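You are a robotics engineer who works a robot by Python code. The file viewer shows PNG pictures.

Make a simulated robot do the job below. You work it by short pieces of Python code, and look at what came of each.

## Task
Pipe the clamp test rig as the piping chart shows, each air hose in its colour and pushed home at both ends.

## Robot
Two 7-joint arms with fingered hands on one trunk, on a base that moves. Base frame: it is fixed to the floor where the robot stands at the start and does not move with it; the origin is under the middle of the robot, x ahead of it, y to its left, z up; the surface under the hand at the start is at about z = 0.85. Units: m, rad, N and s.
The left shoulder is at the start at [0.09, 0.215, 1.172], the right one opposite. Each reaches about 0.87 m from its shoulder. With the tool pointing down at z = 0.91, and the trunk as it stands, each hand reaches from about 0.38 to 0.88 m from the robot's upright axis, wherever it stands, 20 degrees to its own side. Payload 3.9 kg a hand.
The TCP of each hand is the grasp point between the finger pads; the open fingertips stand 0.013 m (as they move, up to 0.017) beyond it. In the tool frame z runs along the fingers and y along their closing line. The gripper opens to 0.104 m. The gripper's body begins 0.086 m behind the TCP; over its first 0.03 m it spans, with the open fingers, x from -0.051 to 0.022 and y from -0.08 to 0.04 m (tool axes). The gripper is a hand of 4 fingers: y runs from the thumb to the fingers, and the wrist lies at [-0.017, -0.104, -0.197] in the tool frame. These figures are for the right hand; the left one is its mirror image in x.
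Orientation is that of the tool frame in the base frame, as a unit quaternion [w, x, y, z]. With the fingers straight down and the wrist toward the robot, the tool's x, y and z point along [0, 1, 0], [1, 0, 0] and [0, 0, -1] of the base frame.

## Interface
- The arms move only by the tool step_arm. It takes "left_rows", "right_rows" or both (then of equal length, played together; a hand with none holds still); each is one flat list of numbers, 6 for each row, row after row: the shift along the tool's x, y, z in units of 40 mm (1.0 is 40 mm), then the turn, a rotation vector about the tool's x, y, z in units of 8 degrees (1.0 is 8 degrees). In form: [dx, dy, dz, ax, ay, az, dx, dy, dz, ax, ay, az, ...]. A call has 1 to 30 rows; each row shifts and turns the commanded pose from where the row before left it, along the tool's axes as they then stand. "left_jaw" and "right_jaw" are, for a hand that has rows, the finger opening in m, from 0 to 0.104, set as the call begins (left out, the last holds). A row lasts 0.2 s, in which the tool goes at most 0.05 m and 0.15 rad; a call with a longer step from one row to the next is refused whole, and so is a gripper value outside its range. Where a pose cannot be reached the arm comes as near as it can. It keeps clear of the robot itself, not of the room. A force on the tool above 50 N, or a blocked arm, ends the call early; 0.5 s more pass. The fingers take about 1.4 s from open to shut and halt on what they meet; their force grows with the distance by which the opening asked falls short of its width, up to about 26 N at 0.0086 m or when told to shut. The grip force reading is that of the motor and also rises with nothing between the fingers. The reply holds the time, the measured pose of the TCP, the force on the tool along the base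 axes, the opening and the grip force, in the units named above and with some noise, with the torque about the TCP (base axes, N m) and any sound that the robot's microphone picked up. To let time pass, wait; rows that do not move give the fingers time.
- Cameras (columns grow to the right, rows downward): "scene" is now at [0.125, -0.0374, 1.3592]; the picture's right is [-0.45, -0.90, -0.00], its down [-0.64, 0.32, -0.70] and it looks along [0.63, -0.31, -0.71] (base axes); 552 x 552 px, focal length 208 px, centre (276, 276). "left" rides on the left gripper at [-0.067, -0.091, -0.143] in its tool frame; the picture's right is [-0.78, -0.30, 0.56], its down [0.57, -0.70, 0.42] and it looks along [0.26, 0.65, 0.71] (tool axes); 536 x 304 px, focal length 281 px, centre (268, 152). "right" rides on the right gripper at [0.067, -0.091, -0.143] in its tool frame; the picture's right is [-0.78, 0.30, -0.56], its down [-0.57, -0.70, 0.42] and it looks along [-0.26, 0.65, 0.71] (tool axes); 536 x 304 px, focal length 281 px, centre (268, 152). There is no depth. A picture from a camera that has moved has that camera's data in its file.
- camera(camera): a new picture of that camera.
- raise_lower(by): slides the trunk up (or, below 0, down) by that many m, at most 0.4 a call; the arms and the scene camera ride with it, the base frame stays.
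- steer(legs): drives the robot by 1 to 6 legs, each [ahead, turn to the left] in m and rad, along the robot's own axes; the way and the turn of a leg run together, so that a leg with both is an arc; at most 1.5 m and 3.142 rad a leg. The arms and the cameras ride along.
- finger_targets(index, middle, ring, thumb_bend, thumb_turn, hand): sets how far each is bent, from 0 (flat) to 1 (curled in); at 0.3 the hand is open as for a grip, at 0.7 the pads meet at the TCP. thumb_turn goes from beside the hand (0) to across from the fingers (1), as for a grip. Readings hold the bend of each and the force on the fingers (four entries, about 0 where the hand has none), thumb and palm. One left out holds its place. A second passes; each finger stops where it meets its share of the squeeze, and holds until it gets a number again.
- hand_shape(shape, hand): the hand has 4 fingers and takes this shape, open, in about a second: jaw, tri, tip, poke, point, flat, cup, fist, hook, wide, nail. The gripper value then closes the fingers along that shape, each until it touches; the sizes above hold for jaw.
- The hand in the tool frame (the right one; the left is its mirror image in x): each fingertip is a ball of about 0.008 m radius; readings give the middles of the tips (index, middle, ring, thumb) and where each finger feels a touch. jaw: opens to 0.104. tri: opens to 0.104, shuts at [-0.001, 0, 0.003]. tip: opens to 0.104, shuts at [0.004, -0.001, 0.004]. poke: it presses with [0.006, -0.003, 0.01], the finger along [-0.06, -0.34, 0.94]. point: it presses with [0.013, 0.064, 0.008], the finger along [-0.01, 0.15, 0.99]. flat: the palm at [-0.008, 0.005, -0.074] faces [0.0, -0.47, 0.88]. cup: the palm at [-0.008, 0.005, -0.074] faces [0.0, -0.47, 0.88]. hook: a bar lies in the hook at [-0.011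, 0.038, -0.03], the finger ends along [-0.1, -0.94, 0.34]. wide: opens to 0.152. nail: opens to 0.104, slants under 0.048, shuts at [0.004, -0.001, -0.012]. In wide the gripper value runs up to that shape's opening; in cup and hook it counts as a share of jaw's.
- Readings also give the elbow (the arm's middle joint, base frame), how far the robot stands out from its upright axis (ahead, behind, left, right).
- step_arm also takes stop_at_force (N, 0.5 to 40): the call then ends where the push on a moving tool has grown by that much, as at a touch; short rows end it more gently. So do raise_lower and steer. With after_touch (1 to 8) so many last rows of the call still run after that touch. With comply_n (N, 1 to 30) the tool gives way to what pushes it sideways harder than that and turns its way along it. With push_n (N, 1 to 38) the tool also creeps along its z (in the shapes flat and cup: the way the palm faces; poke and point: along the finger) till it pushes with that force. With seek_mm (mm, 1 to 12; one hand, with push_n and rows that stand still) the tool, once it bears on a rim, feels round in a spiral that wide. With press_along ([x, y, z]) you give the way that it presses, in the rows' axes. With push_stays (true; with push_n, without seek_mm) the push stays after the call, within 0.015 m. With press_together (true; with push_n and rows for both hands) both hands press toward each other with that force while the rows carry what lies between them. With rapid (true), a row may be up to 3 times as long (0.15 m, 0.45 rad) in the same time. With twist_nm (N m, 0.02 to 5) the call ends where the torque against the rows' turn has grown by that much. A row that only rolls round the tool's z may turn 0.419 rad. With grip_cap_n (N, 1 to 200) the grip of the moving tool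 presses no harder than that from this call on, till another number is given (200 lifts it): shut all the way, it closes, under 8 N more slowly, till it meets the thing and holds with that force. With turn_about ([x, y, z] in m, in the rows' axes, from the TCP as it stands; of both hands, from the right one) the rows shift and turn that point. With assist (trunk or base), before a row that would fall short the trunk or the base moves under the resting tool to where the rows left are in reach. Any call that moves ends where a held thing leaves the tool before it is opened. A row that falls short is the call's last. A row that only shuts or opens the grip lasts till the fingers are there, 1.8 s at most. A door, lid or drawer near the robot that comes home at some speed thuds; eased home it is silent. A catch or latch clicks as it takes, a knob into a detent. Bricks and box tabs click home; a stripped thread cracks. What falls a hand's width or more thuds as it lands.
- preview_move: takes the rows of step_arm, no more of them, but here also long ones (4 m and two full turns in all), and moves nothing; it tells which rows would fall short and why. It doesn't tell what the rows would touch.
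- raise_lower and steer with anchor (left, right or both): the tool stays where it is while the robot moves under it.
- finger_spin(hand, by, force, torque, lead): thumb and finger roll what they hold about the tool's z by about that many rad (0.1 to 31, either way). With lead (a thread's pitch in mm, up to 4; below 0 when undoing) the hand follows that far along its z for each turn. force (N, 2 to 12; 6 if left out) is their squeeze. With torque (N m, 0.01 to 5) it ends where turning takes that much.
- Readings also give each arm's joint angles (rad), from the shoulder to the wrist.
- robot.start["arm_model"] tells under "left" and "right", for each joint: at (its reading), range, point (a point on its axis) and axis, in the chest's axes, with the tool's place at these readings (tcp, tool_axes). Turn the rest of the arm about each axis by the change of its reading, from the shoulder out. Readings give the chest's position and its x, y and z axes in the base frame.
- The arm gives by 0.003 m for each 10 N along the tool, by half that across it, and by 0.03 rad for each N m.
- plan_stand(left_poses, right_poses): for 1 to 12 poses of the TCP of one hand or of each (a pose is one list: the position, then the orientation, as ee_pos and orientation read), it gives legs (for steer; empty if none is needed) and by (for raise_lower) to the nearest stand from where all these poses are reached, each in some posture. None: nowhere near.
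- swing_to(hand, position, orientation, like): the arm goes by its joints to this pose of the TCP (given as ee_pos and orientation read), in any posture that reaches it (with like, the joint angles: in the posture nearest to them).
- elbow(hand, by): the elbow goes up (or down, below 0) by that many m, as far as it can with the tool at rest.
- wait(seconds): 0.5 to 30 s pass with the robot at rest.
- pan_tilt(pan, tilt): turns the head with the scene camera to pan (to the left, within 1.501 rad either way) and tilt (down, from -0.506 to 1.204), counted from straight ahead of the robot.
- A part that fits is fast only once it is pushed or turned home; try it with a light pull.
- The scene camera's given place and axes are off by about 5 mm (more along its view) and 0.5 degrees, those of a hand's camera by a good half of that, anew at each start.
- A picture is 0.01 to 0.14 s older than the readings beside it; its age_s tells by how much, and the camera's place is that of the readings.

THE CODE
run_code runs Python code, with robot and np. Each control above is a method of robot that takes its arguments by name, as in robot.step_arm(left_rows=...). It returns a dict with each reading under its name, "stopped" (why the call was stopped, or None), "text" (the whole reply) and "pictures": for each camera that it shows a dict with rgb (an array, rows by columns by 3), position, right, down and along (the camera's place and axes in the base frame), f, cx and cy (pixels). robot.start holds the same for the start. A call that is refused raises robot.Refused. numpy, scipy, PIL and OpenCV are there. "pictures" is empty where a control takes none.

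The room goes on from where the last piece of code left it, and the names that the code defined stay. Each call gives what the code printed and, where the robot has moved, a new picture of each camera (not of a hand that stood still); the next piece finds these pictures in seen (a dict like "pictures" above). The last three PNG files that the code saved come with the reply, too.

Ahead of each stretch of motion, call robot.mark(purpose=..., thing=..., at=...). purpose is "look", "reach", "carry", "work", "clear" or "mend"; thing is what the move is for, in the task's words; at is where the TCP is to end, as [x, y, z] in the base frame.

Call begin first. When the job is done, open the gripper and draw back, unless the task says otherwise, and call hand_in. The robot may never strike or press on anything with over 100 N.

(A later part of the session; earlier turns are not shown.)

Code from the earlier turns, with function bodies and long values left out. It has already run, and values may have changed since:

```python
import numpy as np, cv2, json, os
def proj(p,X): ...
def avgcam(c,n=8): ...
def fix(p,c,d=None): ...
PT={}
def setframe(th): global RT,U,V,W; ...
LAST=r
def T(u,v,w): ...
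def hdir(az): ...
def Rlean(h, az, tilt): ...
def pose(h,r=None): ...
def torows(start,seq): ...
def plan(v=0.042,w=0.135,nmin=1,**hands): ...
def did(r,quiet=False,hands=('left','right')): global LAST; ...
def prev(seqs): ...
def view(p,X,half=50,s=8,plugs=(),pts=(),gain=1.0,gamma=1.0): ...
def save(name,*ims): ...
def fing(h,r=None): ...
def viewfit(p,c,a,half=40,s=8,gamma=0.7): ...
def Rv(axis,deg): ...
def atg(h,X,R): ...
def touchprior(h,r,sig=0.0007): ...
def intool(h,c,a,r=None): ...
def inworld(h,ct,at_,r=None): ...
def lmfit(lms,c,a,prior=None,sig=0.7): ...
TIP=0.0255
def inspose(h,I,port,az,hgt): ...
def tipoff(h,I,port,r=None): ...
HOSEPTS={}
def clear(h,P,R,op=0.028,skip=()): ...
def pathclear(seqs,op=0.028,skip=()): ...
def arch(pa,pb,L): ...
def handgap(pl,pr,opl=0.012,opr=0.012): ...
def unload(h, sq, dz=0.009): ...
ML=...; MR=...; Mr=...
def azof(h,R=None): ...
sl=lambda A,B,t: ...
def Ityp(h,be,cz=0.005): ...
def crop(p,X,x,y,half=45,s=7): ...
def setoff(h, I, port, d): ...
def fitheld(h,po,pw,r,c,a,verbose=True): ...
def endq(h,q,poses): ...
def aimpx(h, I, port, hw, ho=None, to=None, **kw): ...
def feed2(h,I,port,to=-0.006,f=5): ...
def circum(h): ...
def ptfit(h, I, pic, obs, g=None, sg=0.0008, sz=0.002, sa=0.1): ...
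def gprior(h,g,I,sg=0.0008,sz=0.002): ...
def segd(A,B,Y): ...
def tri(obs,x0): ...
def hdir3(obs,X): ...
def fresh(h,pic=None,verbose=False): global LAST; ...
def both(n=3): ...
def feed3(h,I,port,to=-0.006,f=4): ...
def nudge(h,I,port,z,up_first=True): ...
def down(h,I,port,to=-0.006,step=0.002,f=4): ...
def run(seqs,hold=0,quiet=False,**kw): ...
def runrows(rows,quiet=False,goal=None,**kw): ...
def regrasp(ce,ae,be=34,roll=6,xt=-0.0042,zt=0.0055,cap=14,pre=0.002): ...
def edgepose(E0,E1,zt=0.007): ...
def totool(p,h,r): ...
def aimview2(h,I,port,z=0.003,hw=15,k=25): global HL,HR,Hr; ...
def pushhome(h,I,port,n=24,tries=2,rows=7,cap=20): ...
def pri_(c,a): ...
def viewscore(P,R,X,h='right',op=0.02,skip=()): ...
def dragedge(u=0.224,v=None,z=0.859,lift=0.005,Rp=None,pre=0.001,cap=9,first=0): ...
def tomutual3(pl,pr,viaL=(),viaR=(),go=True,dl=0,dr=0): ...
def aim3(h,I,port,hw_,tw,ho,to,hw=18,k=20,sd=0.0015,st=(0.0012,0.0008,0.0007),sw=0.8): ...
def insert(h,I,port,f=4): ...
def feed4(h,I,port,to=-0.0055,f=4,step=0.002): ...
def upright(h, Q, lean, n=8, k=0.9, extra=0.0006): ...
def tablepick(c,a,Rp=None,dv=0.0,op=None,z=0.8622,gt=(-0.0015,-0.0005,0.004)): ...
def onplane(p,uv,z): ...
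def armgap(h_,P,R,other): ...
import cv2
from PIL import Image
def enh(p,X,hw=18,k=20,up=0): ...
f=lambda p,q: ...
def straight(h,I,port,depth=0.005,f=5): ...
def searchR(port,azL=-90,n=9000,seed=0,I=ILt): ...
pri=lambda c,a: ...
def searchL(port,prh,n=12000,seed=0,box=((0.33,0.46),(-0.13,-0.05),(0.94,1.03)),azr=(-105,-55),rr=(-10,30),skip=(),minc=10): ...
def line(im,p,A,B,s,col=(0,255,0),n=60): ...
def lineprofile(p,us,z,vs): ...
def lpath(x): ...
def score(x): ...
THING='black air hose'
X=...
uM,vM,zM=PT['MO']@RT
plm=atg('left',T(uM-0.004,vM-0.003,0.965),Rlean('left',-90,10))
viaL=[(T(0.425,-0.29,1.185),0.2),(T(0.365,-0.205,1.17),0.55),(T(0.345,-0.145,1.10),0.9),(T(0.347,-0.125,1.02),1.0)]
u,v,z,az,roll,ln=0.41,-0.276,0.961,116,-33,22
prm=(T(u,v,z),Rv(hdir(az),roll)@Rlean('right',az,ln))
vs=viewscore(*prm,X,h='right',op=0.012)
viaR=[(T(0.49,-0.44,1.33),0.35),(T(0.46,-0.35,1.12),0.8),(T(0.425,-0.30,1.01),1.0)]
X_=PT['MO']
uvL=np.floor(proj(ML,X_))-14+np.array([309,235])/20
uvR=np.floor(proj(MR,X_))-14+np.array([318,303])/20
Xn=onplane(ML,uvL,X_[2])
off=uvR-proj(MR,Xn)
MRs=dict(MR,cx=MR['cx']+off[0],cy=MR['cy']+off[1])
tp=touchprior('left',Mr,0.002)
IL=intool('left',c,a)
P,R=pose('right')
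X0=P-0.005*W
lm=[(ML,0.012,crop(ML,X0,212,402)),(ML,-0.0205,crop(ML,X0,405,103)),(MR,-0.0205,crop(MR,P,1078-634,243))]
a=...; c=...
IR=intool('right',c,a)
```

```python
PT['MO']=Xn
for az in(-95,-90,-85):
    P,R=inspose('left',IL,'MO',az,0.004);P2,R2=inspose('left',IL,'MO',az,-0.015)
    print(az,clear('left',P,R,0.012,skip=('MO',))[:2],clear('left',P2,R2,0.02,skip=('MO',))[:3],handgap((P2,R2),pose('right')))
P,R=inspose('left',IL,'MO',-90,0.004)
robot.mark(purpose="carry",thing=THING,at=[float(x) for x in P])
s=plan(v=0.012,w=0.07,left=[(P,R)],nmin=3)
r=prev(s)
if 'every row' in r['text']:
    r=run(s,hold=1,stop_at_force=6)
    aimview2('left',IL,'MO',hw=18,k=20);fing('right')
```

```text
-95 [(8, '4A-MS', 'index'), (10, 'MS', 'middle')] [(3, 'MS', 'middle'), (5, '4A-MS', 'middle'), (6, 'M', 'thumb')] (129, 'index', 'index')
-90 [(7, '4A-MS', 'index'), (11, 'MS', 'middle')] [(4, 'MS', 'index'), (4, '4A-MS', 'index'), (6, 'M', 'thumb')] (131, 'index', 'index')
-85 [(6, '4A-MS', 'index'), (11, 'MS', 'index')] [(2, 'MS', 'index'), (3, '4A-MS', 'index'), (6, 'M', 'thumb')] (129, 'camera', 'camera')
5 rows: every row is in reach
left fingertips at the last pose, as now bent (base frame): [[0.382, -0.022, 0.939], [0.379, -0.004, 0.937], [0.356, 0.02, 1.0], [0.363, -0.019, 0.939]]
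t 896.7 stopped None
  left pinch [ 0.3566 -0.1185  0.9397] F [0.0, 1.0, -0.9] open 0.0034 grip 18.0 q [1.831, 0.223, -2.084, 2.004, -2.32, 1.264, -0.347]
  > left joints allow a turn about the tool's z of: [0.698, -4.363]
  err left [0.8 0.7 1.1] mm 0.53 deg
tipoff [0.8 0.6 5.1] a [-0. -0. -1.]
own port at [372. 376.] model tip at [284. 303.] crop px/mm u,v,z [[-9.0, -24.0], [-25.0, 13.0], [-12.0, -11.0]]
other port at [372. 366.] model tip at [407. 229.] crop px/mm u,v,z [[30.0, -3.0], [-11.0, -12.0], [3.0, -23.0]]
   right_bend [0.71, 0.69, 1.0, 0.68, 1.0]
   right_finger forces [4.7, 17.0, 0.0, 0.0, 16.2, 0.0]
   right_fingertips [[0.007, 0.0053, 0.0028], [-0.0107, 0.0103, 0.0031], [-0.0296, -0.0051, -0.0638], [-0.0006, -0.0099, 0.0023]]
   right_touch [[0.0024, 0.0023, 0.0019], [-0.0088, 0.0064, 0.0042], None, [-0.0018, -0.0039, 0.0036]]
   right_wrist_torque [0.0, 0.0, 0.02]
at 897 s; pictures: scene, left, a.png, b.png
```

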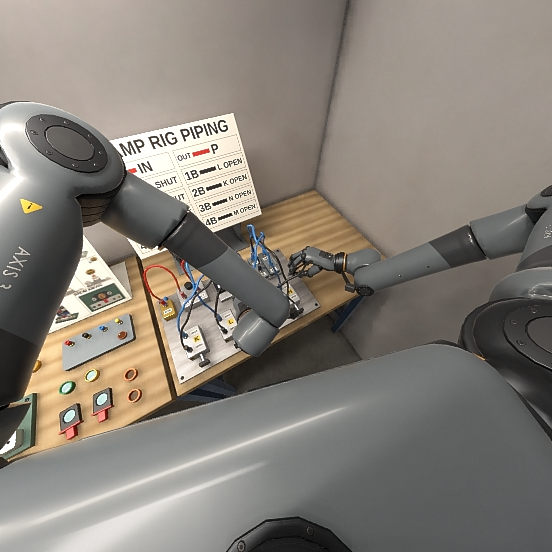

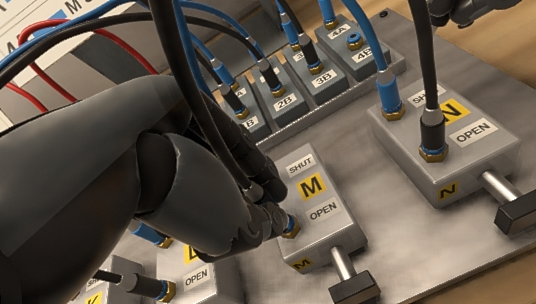

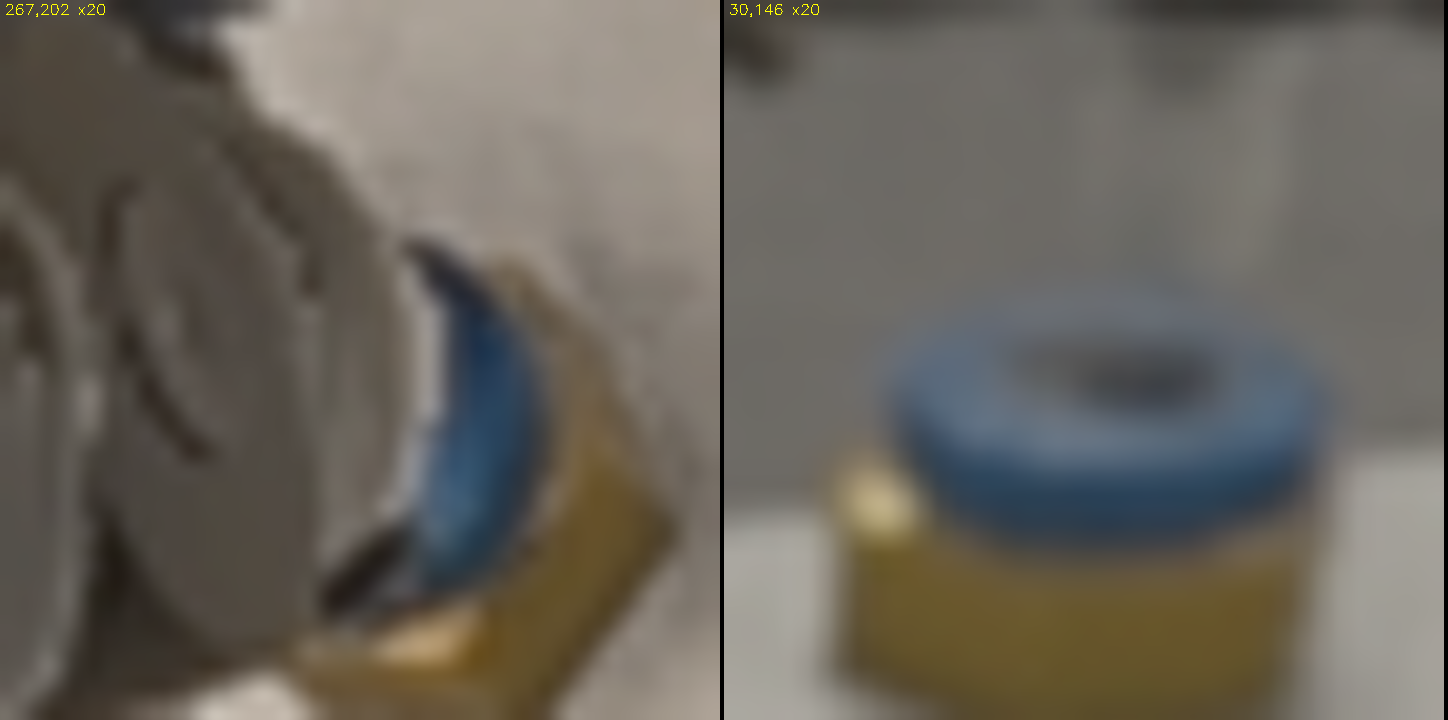

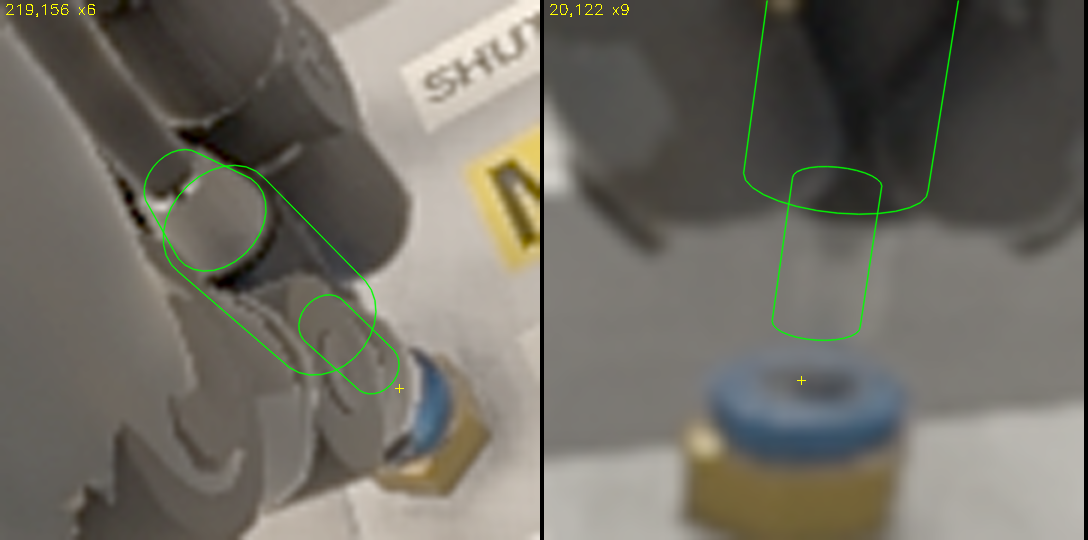

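```python
def enh2(p,X,hw=18,k=20):
    o=(np.floor(proj(p,X))-hw).astype(int);im=p['rgb'][o[1]:o[1]+2*hw,o[0]:o[0]+2*hw].astype(np.float32)
    g=im.mean(2);rb=im[...,0]-im[...,2];out=[]
    for ch,lo,hi in((g,np.median(g[3:12])-7,np.median(g[3:12])+10),(rb,np.median(rb[3:12])-6,np.median(rb[3:12])+9)):
        z=np.clip((ch-lo)/(hi-lo),0,1)*255;z=cv2.resize(z,None,fx=k,fy=k,interpolation=cv2.INTER_CUBIC);out.append(np.clip(z,0,255).astype(np.uint8))
    Image.fromarray(np.hstack([out[0],np.zeros((out[0].shape[0],4),np.uint8),out[1]])).save('a.png')
HR=fix(avgcam('right',12),'right');enh2(HR,PT['MO']);print(proj(HR,PT['MO']))
```

```text
[ 48.5774 164.299 ]
at 897 s; pictures: a.png
```

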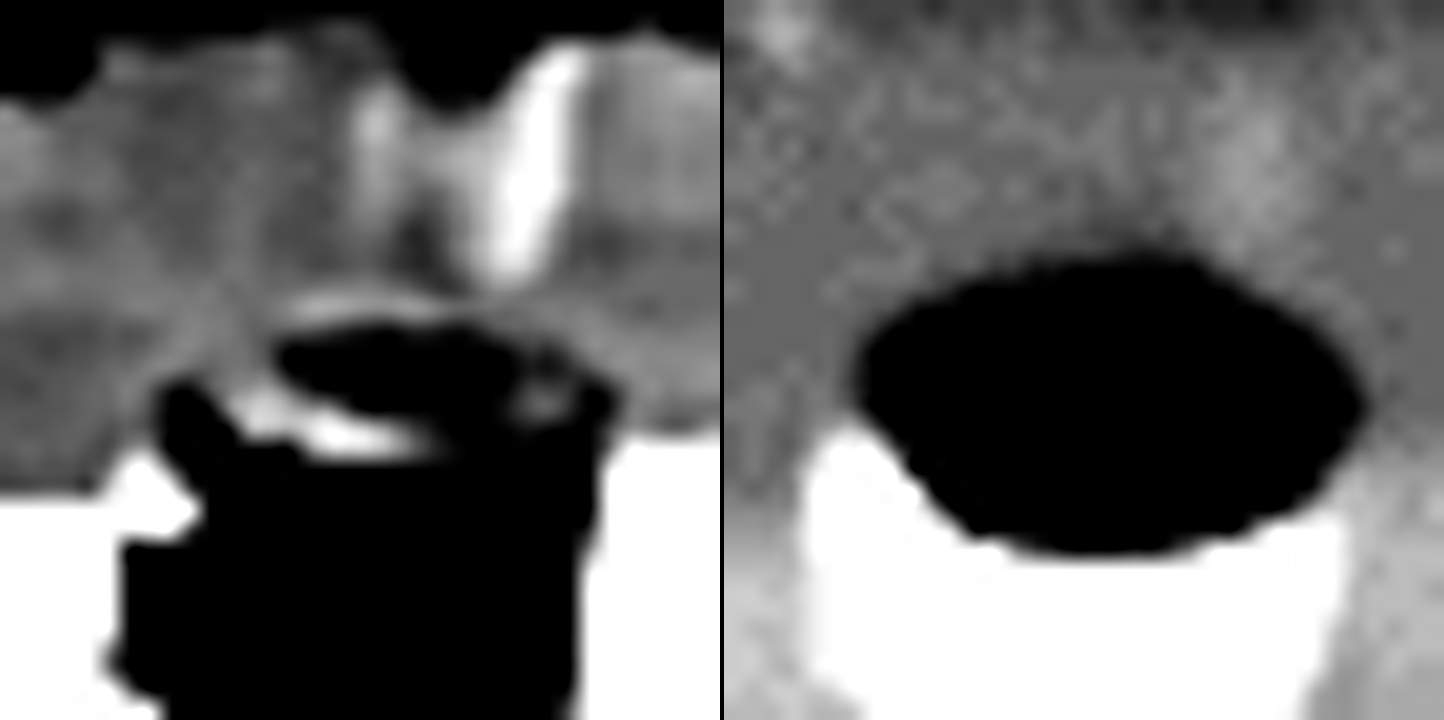

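```python
d,mx=aim3('left',IL,'MO',(336,410),None,(388,372),(447,260));print(mx)
if mx<2:
    IL=setoff('left',IL,'MO',d)
    ok=insert('left',IL,'MO');print(ok,tipoff('left',IL,'MO'))
    aimview2('left',IL,'MO',hw=18,k=20);fing('left')
```

```text
aim3: tip-port [ 1.1 -0.8  4.7] port shift [-0.5  1.5  0.2] tip shift (tool) [ 0.1 -0.2  0.1] res [ 0.1 -0.3  0.1 -0.1]
0.8532615400592166
left feed [-0.5 -0.8  1. ] [-0.1 -0.1  0.5] stopped in row 5 (left
False [-0.5 -0.8  1. ]
tipoff [-0.5 -0.8  1. ] a [ 0. -0. -1.]
own port at [373. 376.] model tip at [381. 361.] crop px/mm u,v,z [[-9.0, -24.0], [-25.0, 13.0], [-12.0, -11.0]]
other port at [362. 363.] model tip at [360. 341.] crop px/mm u,v,z [[30.0, -3.0], [-11.0, -12.0], [3.0, -23.0]]
   left_bend [0.71, 0.7, 1.0, 0.67, 1.0]
   left_finger forces [12.0, 9.5, 0.0, 0.0, 16.2, 0.0]
   left_fingertips [[-0.0068, 0.0056, 0.0026], [0.011, 0.0076, 0.0029], [0.0304, -0.0041, -0.0643], [0.0007, -0.0103, 0.0026]]
   left_touch [[-0.003, 0.0034, 0.003], [0.0069, 0.0049, 0.0048], None, [0.0012, -0.0053, 0.0018]]
   left_wrist_torque [0.04, -0.03, 0.0]
at 898 s; pictures: scene, left, a.png, b.png
```

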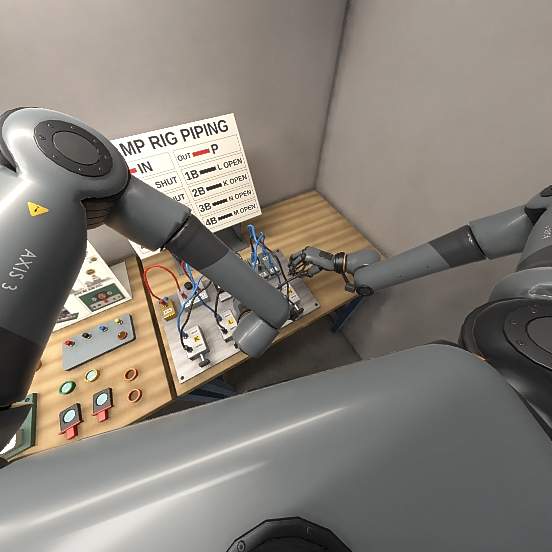

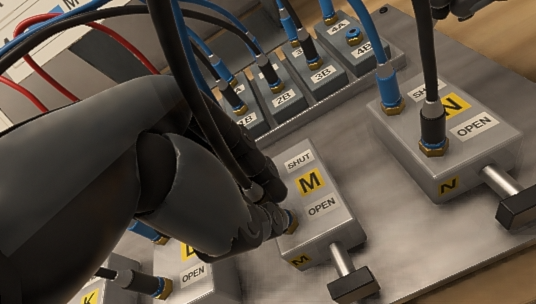

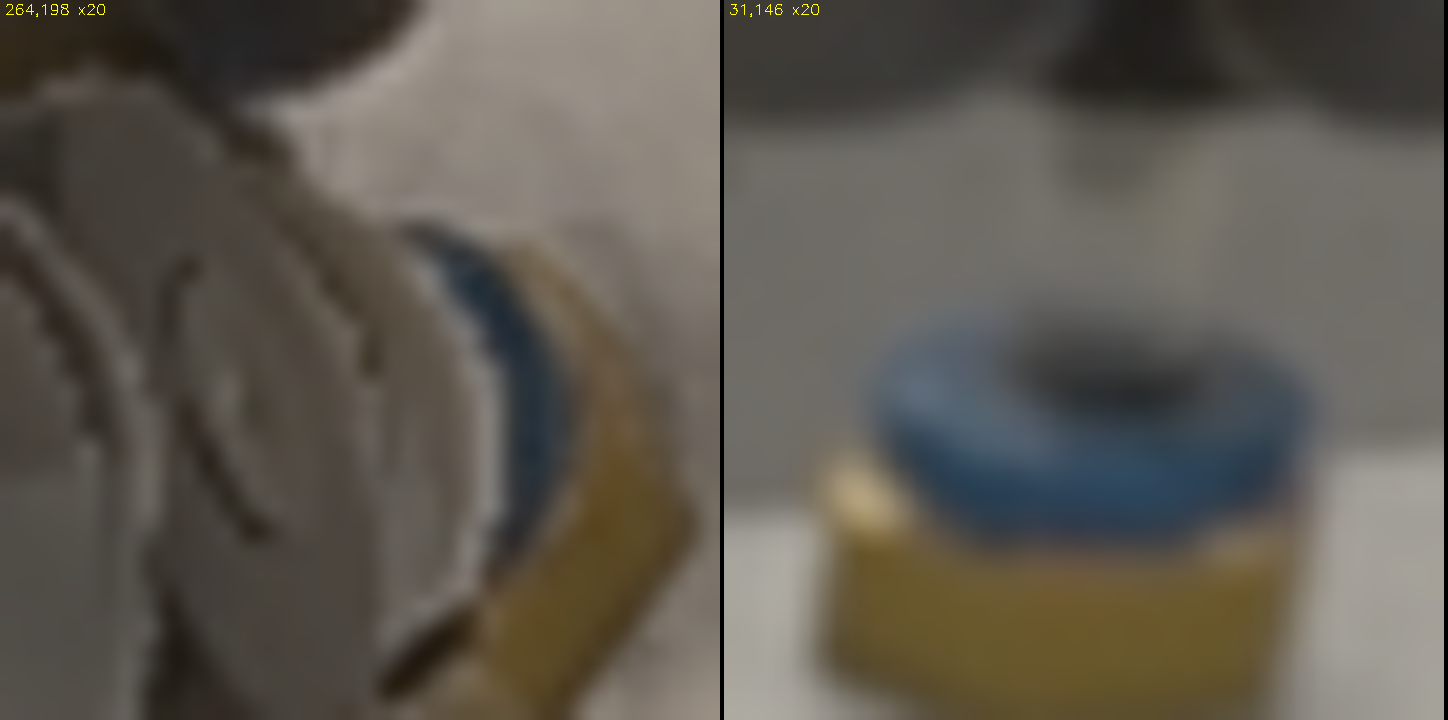

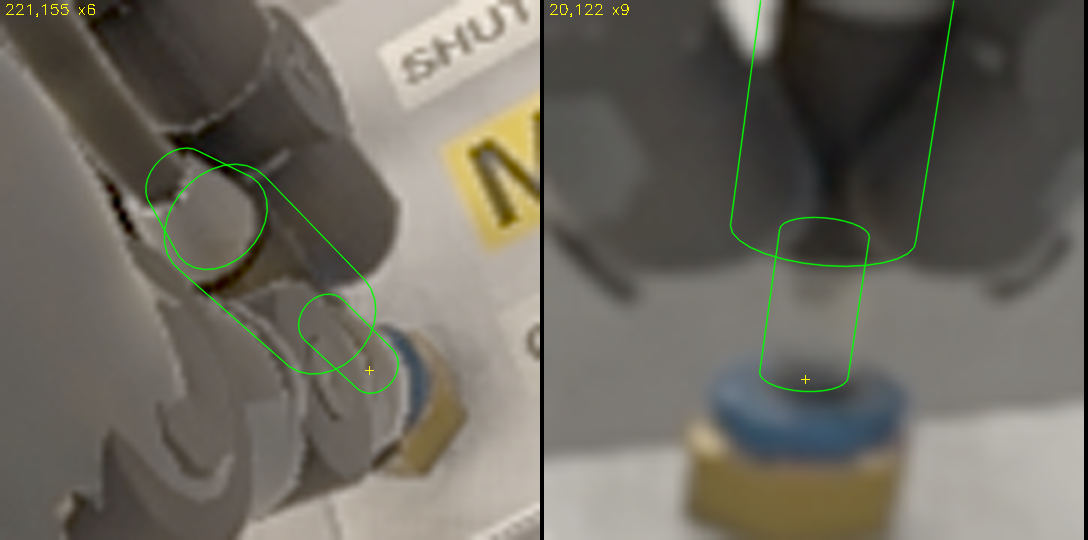

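```python
HR=fix(avgcam('right',12),'right')
def enh3(p,X,hw=12,k=30):
    o=(np.floor(proj(p,X))-hw).astype(int);im=p['rgb'][o[1]:o[1]+2*hw,o[0]:o[0]+2*hw].astype(np.float32)
    g=im.mean(2);out=[]
    for ch,lo,hi in((g,g.min(),np.median(g[:5])+12),(im[...,2]-im[...,0],-8,40)):
        z=np.clip((ch-lo)/(hi-lo),0,1)*255;z=cv2.resize(z,None,fx=k,fy=k,interpolation=cv2.INTER_CUBIC);out.append(np.clip(z,0,255).astype(np.uint8))
    Image.fromarray(np.hstack([out[0],np.zeros((out[0].shape[0],4),np.uint8),out[1]])).save('a.png')
enh3(HR,PT['MO'])
```

```text
at 898 s; pictures: a.png
```

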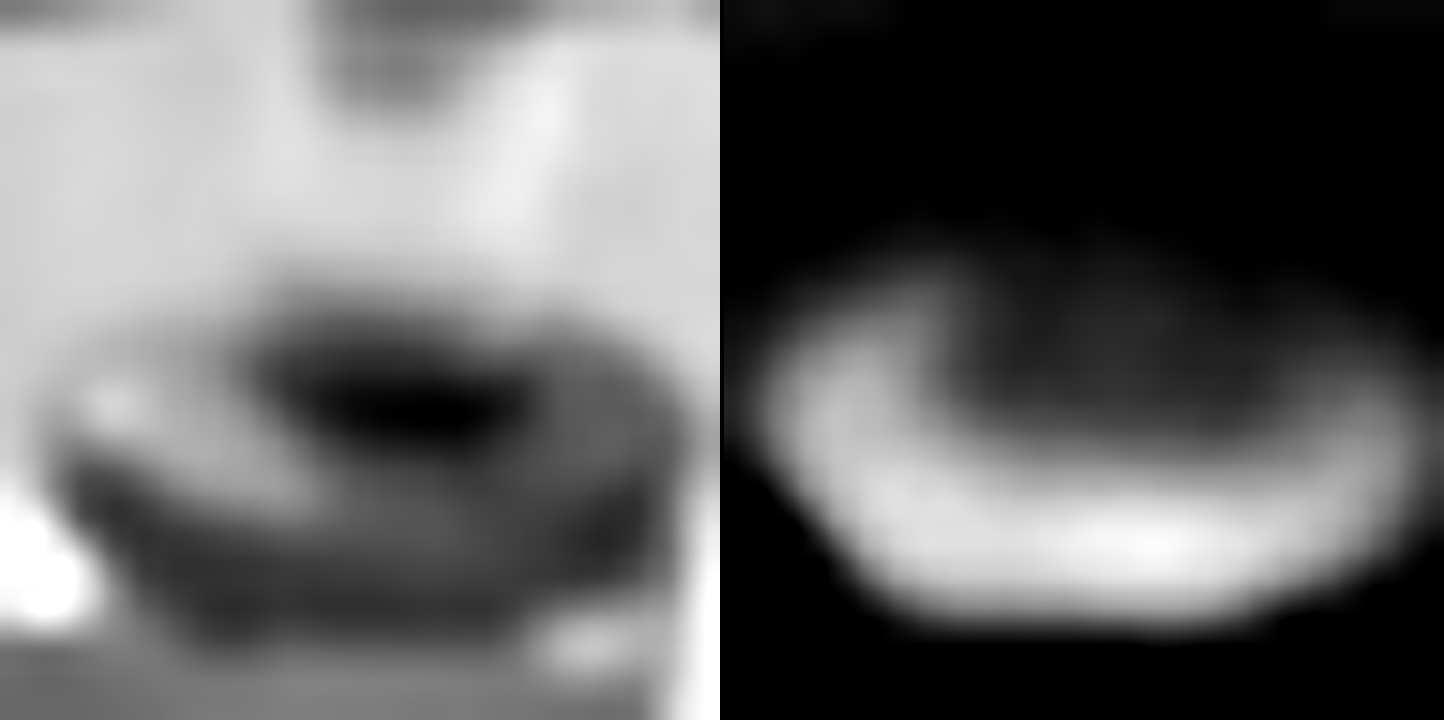

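```python
IL=setoff('left',IL,'MO',(0.0007,0.0016,0.0005))
ok=insert('left',IL,'MO');print(ok,tipoff('left',IL,'MO'))
aimview2('left',IL,'MO',hw=18,k=20);fing('left')
```

```text
left feed [-0.8 -0.2 -4.1] [ 0.9 -0.2  0.2] stopped in row 5 (left
t 901.3 stopped None
  left pinch [ 0.3553 -0.1185  0.9231] F [1.4, 0.9, 22.0] open 0.0054 grip 20.2 q [1.796, 0.197, -2.096, 1.972, -2.346, 1.276, -0.337]
  > left joints allow a turn about the tool's z of: [0.698, -4.363]
press [  0.5  -0.2 -12.1] [ 1.6  0.5 22. ]
t 902.9 stopped None
  left pinch [ 0.3553 -0.1185  0.9229] F [1.7, 1.2, 22.5] open 0.0055 grip 19.6 q [1.796, 0.195, -2.096, 1.972, -2.344, 1.276, -0.337]
  > left joints allow a turn about the tool's z of: [0.698, -4.363]
press [  0.5  -0.2 -12.3] [ 2.   0.7 22.5]
   left_bend [0.71, 0.71, 1.0, 0.67, 1.0]
   left_finger forces [12.2, 24.6, 0.0, 0.0, 21.7, 0.1]
   left_fingertips [[-0.0068, 0.0056, 0.0026], [0.0112, 0.0083, 0.0015], [0.0304, -0.0041, -0.0643], [0.0007, -0.0103, 0.0026]]
   left_touch [[-0.0029, 0.0039, 0.0021], [0.0088, 0.0045, 0.0059], None, [0.001, -0.0043, 0.0012]]
   left_wrist_torque [0.08, -0.05, 0.02]
False [  0.2  -0.8 -13.6]
tipoff [  0.2  -0.8 -13.6] a [ 0.01 -0.01 -1.  ]
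own port at [371. 367.] model tip at [556. 510.] crop px/mm u,v,z [[-8.0, -25.0], [-26.0, 14.0], [-13.0, -13.0]]
other port at [375. 362.] model tip at [345. 663.] crop px/mm u,v,z [[30.0, -3.0], [-11.0, -12.0], [4.0, -23.0]]
   left_bend [0.71, 0.71, 1.0, 0.67, 1.0]
   left_finger forces [12.2, 24.6, 0.0, 0.0, 21.7, 0.1]
   left_fingertips [[-0.0068, 0.0056, 0.0026], [0.0112, 0.0083, 0.0015], [0.0304, -0.0041, -0.0643], [0.0007, -0.0103, 0.0026]]
   left_touch [[-0.0029, 0.0039, 0.0021], [0.0088, 0.0045, 0.0059], None, [0.001, -0.0043, 0.0012]]
   left_wrist_torque [0.08, -0.05, 0.02]
at 903 s; pictures: scene, left, a.png, b.png
```

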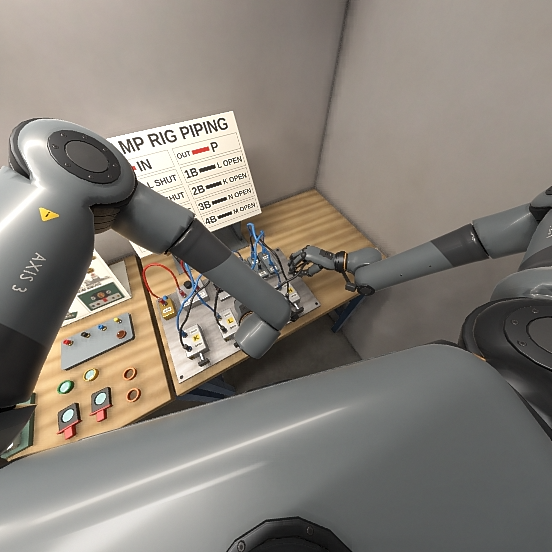

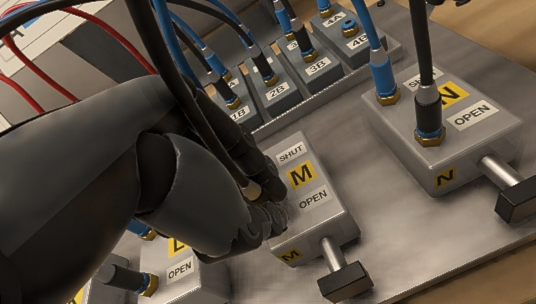

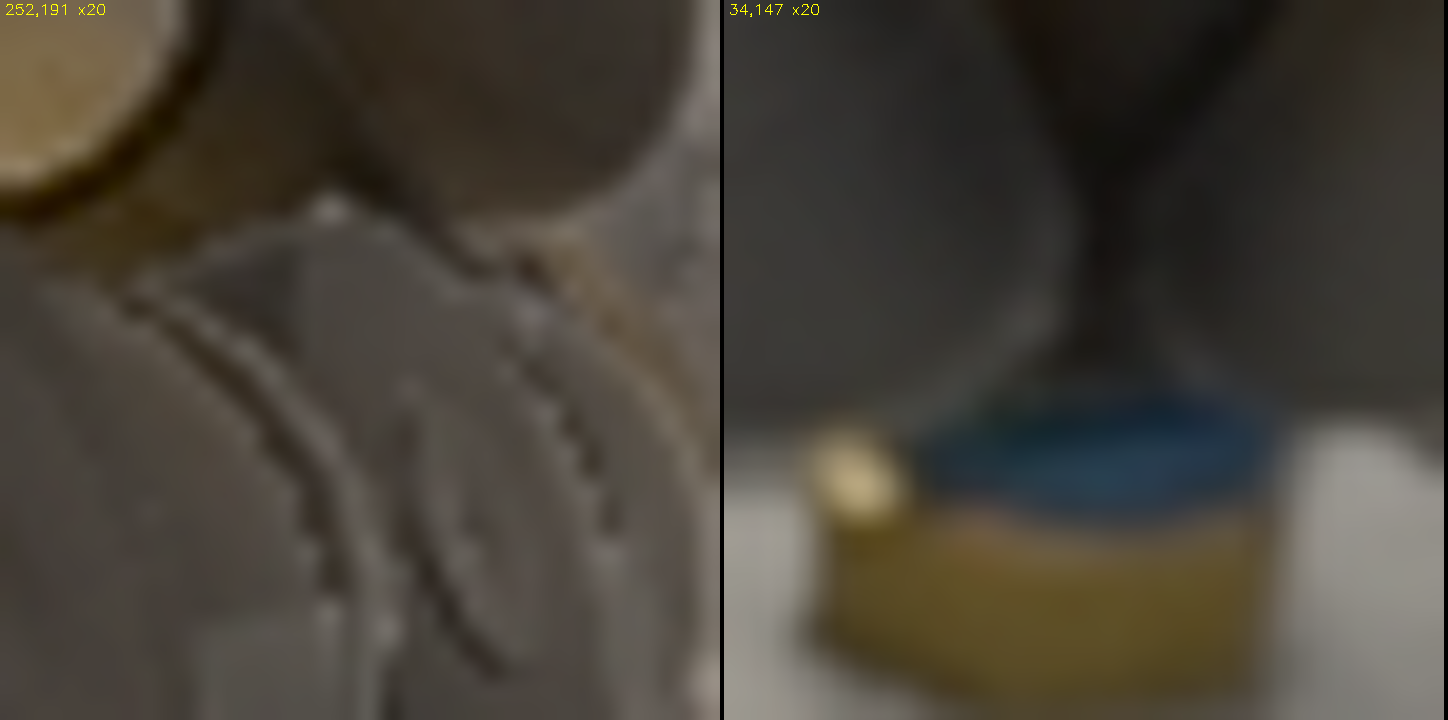

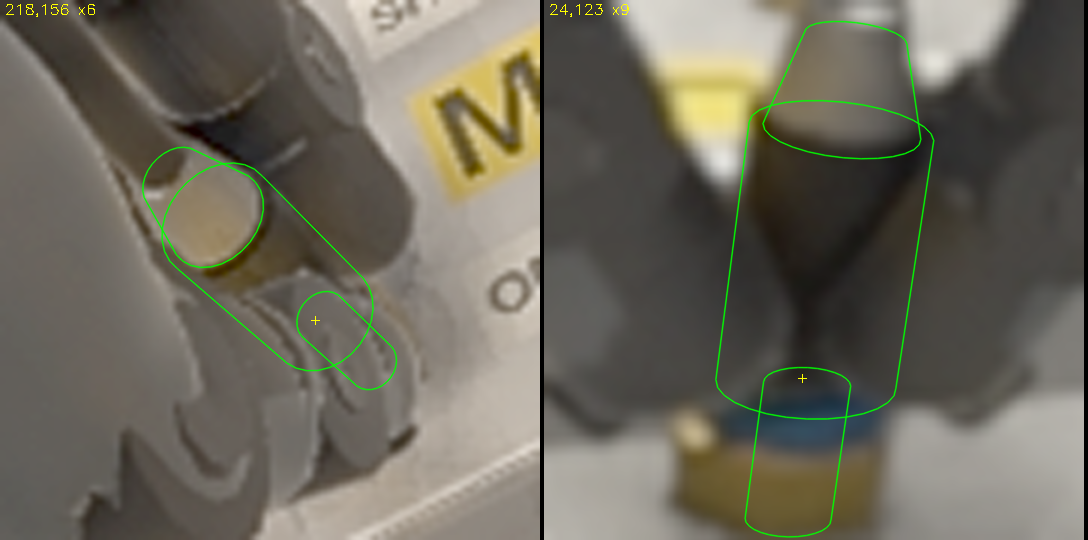

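```python
P,R=pose('left');g=P+0.008*W
robot.mark(purpose="mend",thing=THING,at=[float(x) for x in g])
rows=unload('left',[(P+0.003*W,R),(g,R)],0.009)
r=runrows({'left':rows},goal={'left':(g,R)},left_jaw=0.018);fing('left')
HL,HR,Hr=both(4)
c=PT['MO']+0.015*W
save('a.png',view(HL,c,45,7,gamma=0.5),view(HR,c,35,9,gamma=0.6))
print((pose('left')[1].T@(PT['MO']+0.015*W-pose('left')[0])).round(4))
```

```text
t 904.0 stopped None
  left pinch [ 0.355  -0.1192  0.9293] F [0.0, 0.3, -0.6] open 0.0191 grip 0.1 q [1.815, 0.215, -2.084, 1.993, -2.328, 1.269, -0.346]
  > left joints allow a turn about the tool's z of: [0.698, -4.363]
  err left [-0.   0.7 -0.2] mm 0.6 deg
   left_bend [0.64, 0.64, 0.99, 0.62, 1.0]
   left_finger forces [0.0, 0.0, 0.0, 0.0, 0.0, 0.1]
   left_fingertips [[-0.0075, 0.0162, 0.0042], [0.0108, 0.0163, 0.0031], [0.0298, -0.0063, -0.0597], [0.0007, -0.0182, 0.003]]
   left_touch None
   left_wrist_torque [-0.02, 0.04, -0.02]
[0.0026 0.0023 0.0035]
at 904 s; pictures: scene, left, a.png
```

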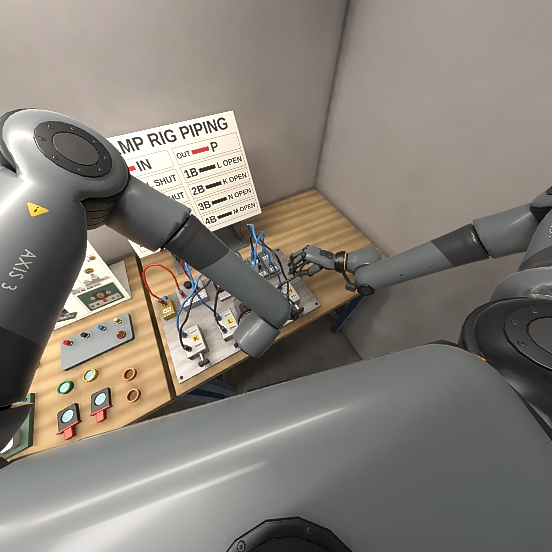

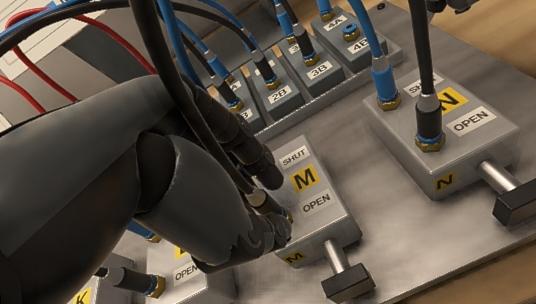

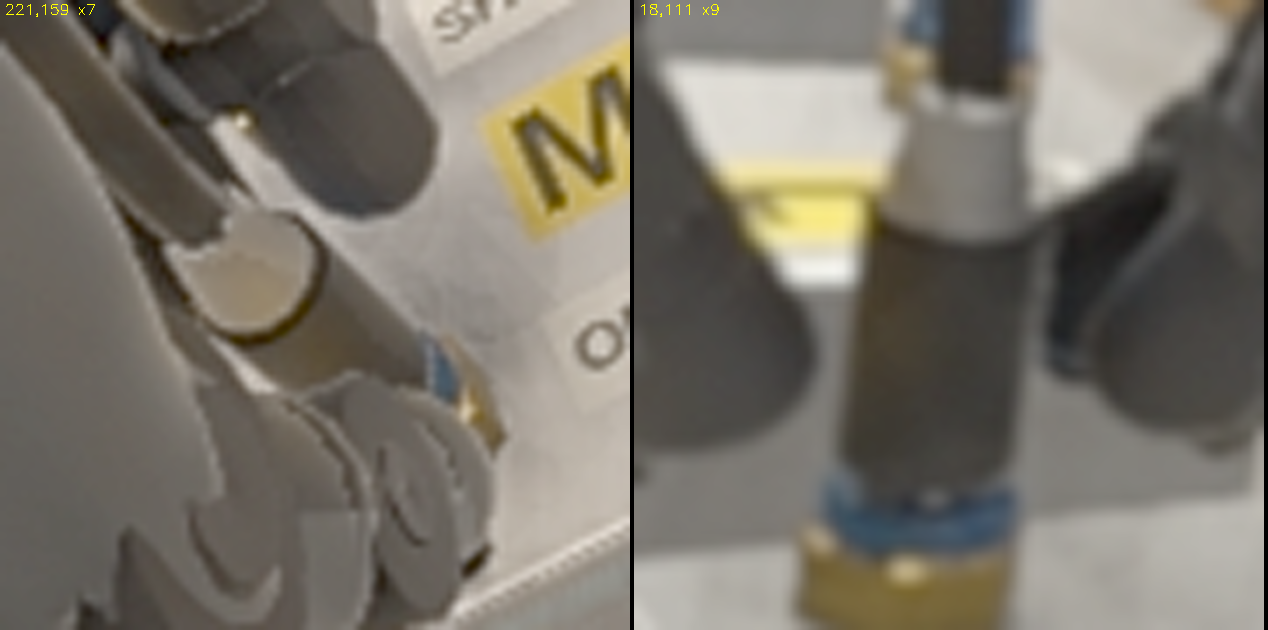

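```python
P,R=pose('left')
robot.mark(purpose="work",thing=THING,at=[float(x) for x in P-0.004*W])
r=did(robot.step_arm(left_rows=[0.]*6*3,left_jaw=0.0,grip_cap_n=20),hands=('left',));fing('left');fresh('left')
IL=intool('left',PT['MO']+0.0145*W,-W);print(IL,tipoff('left',IL,'MO'))
ok=pushhome('left',IL,'MO',tries=1,rows=6);print(ok);fing('left')
aimview2('left',IL,'MO',hw=18,k=20)
```

```text
t 905.5 stopped None
  left pinch [ 0.3547 -0.1194  0.929 ] F [-1.4, -0.7, -0.6] open 0.0042 grip 14.7 q [1.813, 0.213, -2.084, 1.993, -2.328, 1.271, -0.346]
  > left joints allow a turn about the tool's z of: [0.698, -4.363]
   left_bend [0.7, 0.68, 0.99, 0.68, 1.0]
   left_finger forces [4.8, 7.9, 0.0, 0.1, 12.7, 0.1]
   left_fingertips [[-0.0071, 0.0062, 0.0039], [0.0111, 0.0099, 0.0048], [0.0303, -0.0074, -0.0591], [0.0007, -0.01, 0.0028]]
   left_touch [[-0.0031, 0.0051, 0.0028], [0.0071, 0.0064, 0.0042], None, [0.0013, -0.0055, 0.0029]]
   left_wrist_torque [0.03, -0.01, -0.03]
(array([0.0027, 0.0026, 0.0038]), array([ 0.1578, -0.0625,  0.9855])) [  0.   0. -11.]
t 907.0 stopped None
  left pinch [ 0.3542 -0.1203  0.9241] F [-1.0, 0.7, 22.4] open 0.0047 grip 19.9 q [1.799, 0.199, -2.093, 1.974, -2.34, 1.276, -0.339]
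  > left joints allow a turn about the tool's z of: [0.698, -4.363]
  > heard: snap
press [ -0.2  -1.8 -15.9] [-0.8  0.9 22.4]
True
   left_bend [0.71, 0.69, 1.0, 0.68, 1.0]
   left_finger forces [8.0, 16.0, 0.0, 0.0, 23.0, 0.0]
   left_fingertips [[-0.0065, 0.006, 0.003], [0.011, 0.0103, 0.0037], [0.0309, -0.0031, -0.0649], [0.0003, -0.0097, 0.0026]]
   left_touch [[-0.0031, 0.0041, 0.0019], [0.0068, 0.0077, 0.0057], None, [0.0021, -0.0039, 0.0026]]
   left_wrist_torque [0.12, -0.03, 0.01]
tipoff [  0.4   0.1 -16.1] a [ 0.01 -0.   -1.  ]
own port at [378. 379.] model tip at [565. 557.] crop px/mm u,v,z [[-8.0, -24.0], [-26.0, 14.0], [-13.0, -13.0]]
other port at [378. 377.] model tip at [333. 718.] crop px/mm u,v,z [[30.0, -3.0], [-11.0, -12.0], [4.0, -23.0]]
at 907 s; pictures: scene, left, a.png, b.png
```

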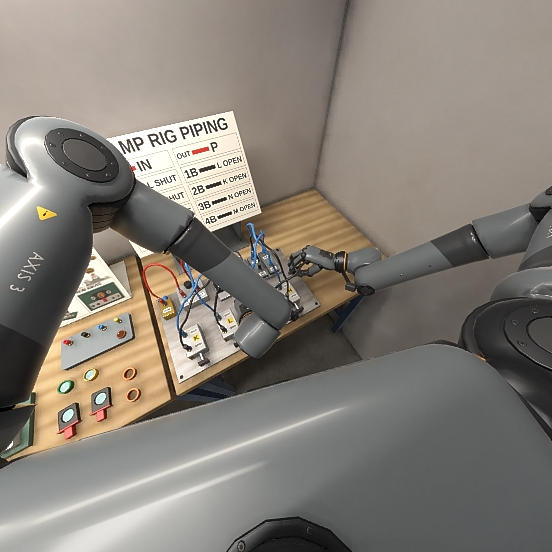

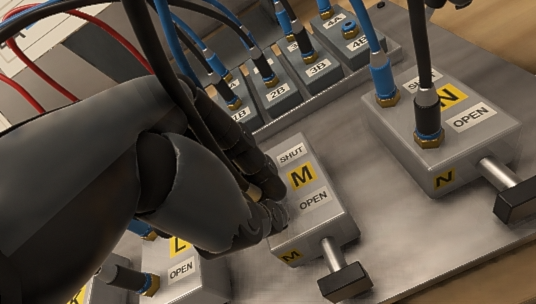

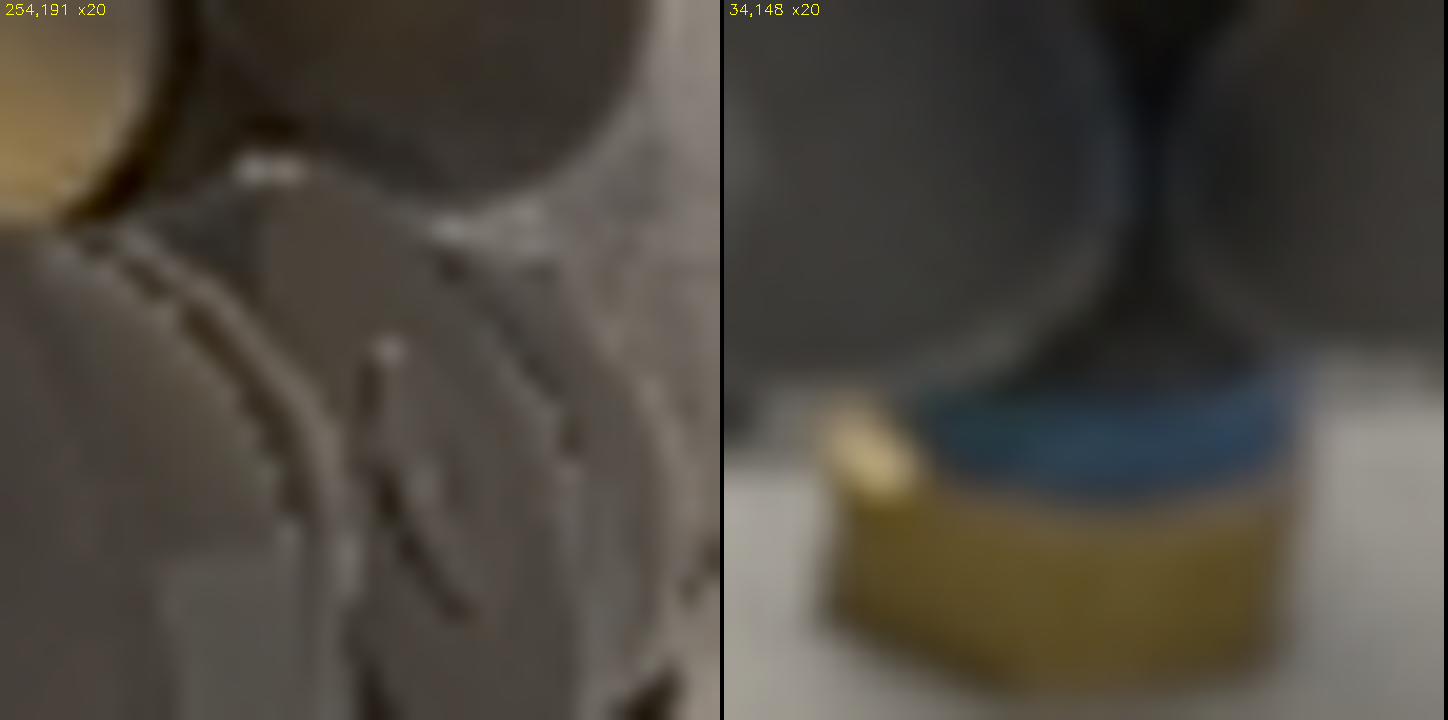

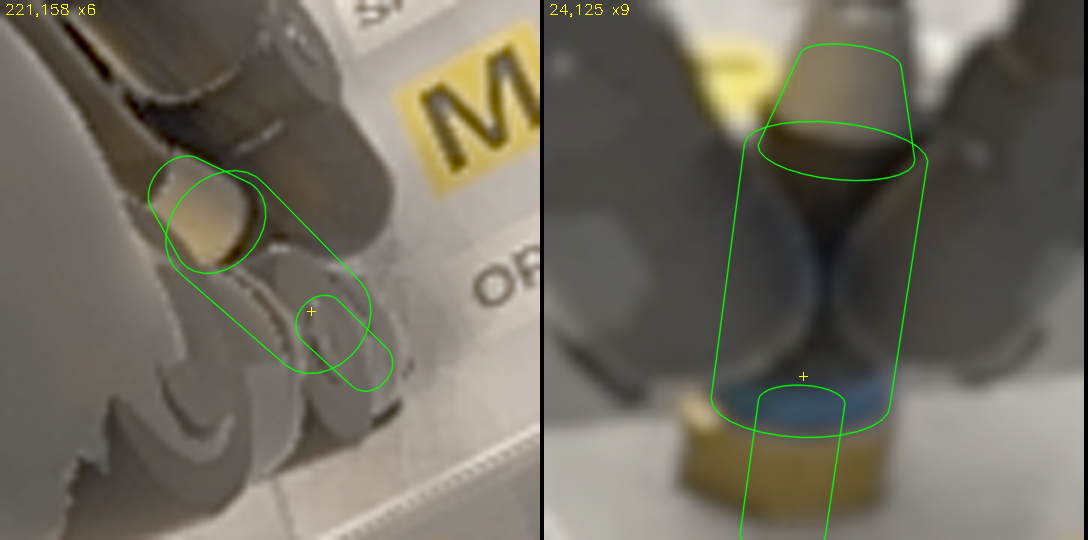

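```python
HOSEPTS['4B-MO']=arch('4B','MO',0.47)
for az in(120,125,130,135):
    P,R=inspose('right',IR,'4B',az,0.005);P2,R2=inspose('right',IR,'4B',az,-0.015)
    print(az,clear('right',P,R,0.012,skip=('4B','4B-MO'))[:3],clear('right',P2,R2,0.021,skip=('4B','4B-MO'))[:3])
prh=inspose('right',IR,'4B',126,0.006)
oL=searchL('4B',prh,box=((0.34,0.43),(-0.09,-0.05),(0.94,1.0)),n=8000)
```

```text
120 [(11, '3B-NO', 'camera'), (15, '3B', 'index'), (19, '4A-MS', 'middle')] [(9, '3B-NO', 'camera'), (11, 'manifold', 'thumb'), (13, '3B', 'index')]
125 [(15, '3B', 'index'), (16, '3B-NO', 'index'), (19, '4A-MS', 'middle')] [(11, 'manifold', 'thumb'), (11, '3B', 'index'), (15, '3B-NO', 'index')]
130 [(15, '3B', 'index'), (15, '3B-NO', 'index'), (19, '4A-MS', 'middle')] [(10, '3B', 'index'), (11, 'manifold', 'thumb'), (14, '3B-NO', 'index')]
135 [(14, '3B-NO', 'index'), (14, '3B', 'index'), (17, '4A-MS', 'palm')] [(8, '3B', 'index'), (11, 'manifold', 'thumb'), (12, '3B-NO', 'index')]
378
(31, 0.275, -22, 0.423, -0.075, 0.963, -76, 27, 8, (12, '4B-MO', 'thumb'), 12, 21, [522.0, 100.0], 96)
(23, 0.295, -25, 0.413, -0.08, 0.945, -94, 29, 2, (15, '4A-MS', 'index'), 18, 17, [437.0, 67.0], 141)
(28, 0.29, -22, 0.41, -0.079, 0.958, -77, 28, 11, (10, '1B-LO', 'palm'), 12, 16, [490.0, 101.0], 116)
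(37, 0.277, -22, 0.418, -0.077, 0.97, -75, 19, 4, (10, '4B-MO', 'thumb'), 11, 30, [516.0, 83.0], 78)
(24, 0.312, -26, 0.399, -0.074, 0.944, -97, 24, 1, (11, '1B-LO', 'palm'), 20, 20, [412.0, 52.0], 153)
(28, 0.307, -20, 0.373, -0.073, 0.946, -64, 23, 18, (10, '1B-LO', 'ring'), 9, 13, [516.0, 96.0], 125)
(25, 0.315, -20, 0.38, -0.07, 0.964, -81, 30, 4, (11, '1B-LO', 'palm'), 9, 10, [484.0, 72.0], 140)
(22, 0.323, -18, 0.357, -0.071, 0.945, -75, 28, 8, (22, '1B-LO', 'ring'), 6, 5, [480.0, 55.0], 150)
(25, 0.316, -19, 0.379, -0.081, 0.96, -85, 29, 1, (13, '4A-MS', 'index'), 6, 8, [453.0, 68.0], 140)
(29, 0.307, -26, 0.411, -0.087, 0.958, -96, 21, 5, (11, '1B-LO', 'palm'), 20, 24, [411.0, 80.0], 134)
(26, 0.315, -19, 0.373, -0.074, 0.956, -75, 27, 9, (15, '1B-LO', 'palm'), 6, 9, [485.0, 74.0], 134)
(25, 0.318, -19, 0.369, -0.079, 0.949, -66, 27, 20, (10, 'MO', 'thumb'), 7, 9, [493.0, 109.0], 140)
(24, 0.322, -18, 0.361, -0.064, 0.957, -74, 30, 7, (15, '1B-LO', 'ring'), 6, 6, [508.0, 62.0], 145)
(28, 0.312, -18, 0.378, -0.07, 0.973, -80, 28, 1, (16, '1B-LO', 'palm'), 6, 11, [497.0, 64.0], 126)
(27, 0.315, -20, 0.375, -0.078, 0.952, -82, 23, 6, (12, '1B-LO', 'palm'), 9, 12, [452.0, 57.0], 135)
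(27, 0.315, -19, 0.37, -0.064, 0.964, -73, 27, 7, (10, '1B-LO', 'ring'), 7, 12, [518.0, 68.0], 130)
(30, 0.31, -20, 0.391, -0.084, 0.968, -80, 24, 8, (10, '1B-LO', 'palm'), 9, 17, [463.0, 91.0], 120)
(28, 0.315, -19, 0.386, -0.076, 0.979, -85, 29, 0, (13, '1B-LO', 'palm'), 8, 13, [477.0, 78.0], 129)
(32, 0.306, -24, 0.42, -0.086, 0.989, -90, 29, 4, (10, '1B-LO', 'palm'), 15, 24, [464.0, 120.0], 121)
(26, 0.321, -17, 0.356, -0.076, 0.952, -74, 23, 7, (20, 'MO', 'thumb'), 4, 8, [477.0, 52.0], 135)
at 907 s; pictures: none, as the robot has not moved
```

```python
pv=(T(0.405,-0.078,0.952),Rv(hdir(-88),27)@Rlean('left',-88,3))
prh=inspose('right',IR,'4B',126,0.005)
Pl,Rl=pose('left');Pr,Rr=pose('right');e=hdir(azof('left'))
wL=[(Pl+0.014*W-0.008*e,Rl),(Pl+0.024*W-0.035*e+0.006*U,sl(Rl,pv[1],0.3)),pv]
wR=[(T(0.45,-0.295,0.985),sl(Rr,prh[1],0.5)),(T(0.497,-0.265,0.98),sl(Rr,prh[1],0.95)),(prh[0]+0.012*W,prh[1]),prh]
sq=plan(left=wL,right=wR,v=0.026)
pathclear({'left':sq['left']},0.02,skip=('MO','4B-MO'));pathclear({'right':sq['right']},0.012,skip=('4B','4B-MO'))
print('gap',min(handgap(a,b) for a,b in zip(sq['left'],sq['right'])),clear('left',*pv,0.021),viewscore(*pv,[PT['4B'],PT['4B']+0.04*W],h='left'))
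rows={'left':unload('left',sq['left'],0.009),'right':torows(pose('right'),[pose('right')]+sq['right'])}
r=robot.preview_move(**{h+'_rows':[float(v) for v in x] for h,x in rows.items()});print(len(rows['left'])//6,r['text'])
for h in sq: q,m=endq(h,np.array(LAST[h+'_joint angles']),sq[h]);print(h,q.round(2),round(m,2))
```

```text
clearance left [((6, '4A-MS', 'index'), 0), ((6, '4A-MS', 'index'), 1), ((7, '1B-LO', 'palm'), 3)]
 clearance right [((15, '3B', 'index'), 7), ((16, '3B-NO', 'index'), 6), ((21, '4A-MS', 'middle'), 5)]
gap (131, 'camera', 'camera') [(15, '1B-LO', 'palm'), (18, '4A-MS', 'index'), (18, '4B-MO', 'thumb')] (np.float64(0.040187653874498706), np.float64(0.014066570416945928), [array([453.6796,  68.2954]), array([435.9068,  27.2144])])
9 every row is in reach
left fingertips at the last pose, as now bent (base frame): [[0.421, 0.025, 0.952], [0.419, 0.043, 0.953], [0.372, 0.052, 1.006], [0.405, 0.027, 0.945]]
right fingertips at the last pose, as now bent (base frame): [[0.551, -0.095, 0.942], [0.568, -0.102, 0.941], [0.571, -0.138, 1.002], [0.547, -0.111, 0.94]]
left [ 1.78  0.03 -2.21  1.89 -2.37  1.63 -0.27] 0.35
right [ 0.98  1.1  -1.56  1.83  1.06 -0.21  0.31] 0.46
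at 907 s; pictures: scene
```

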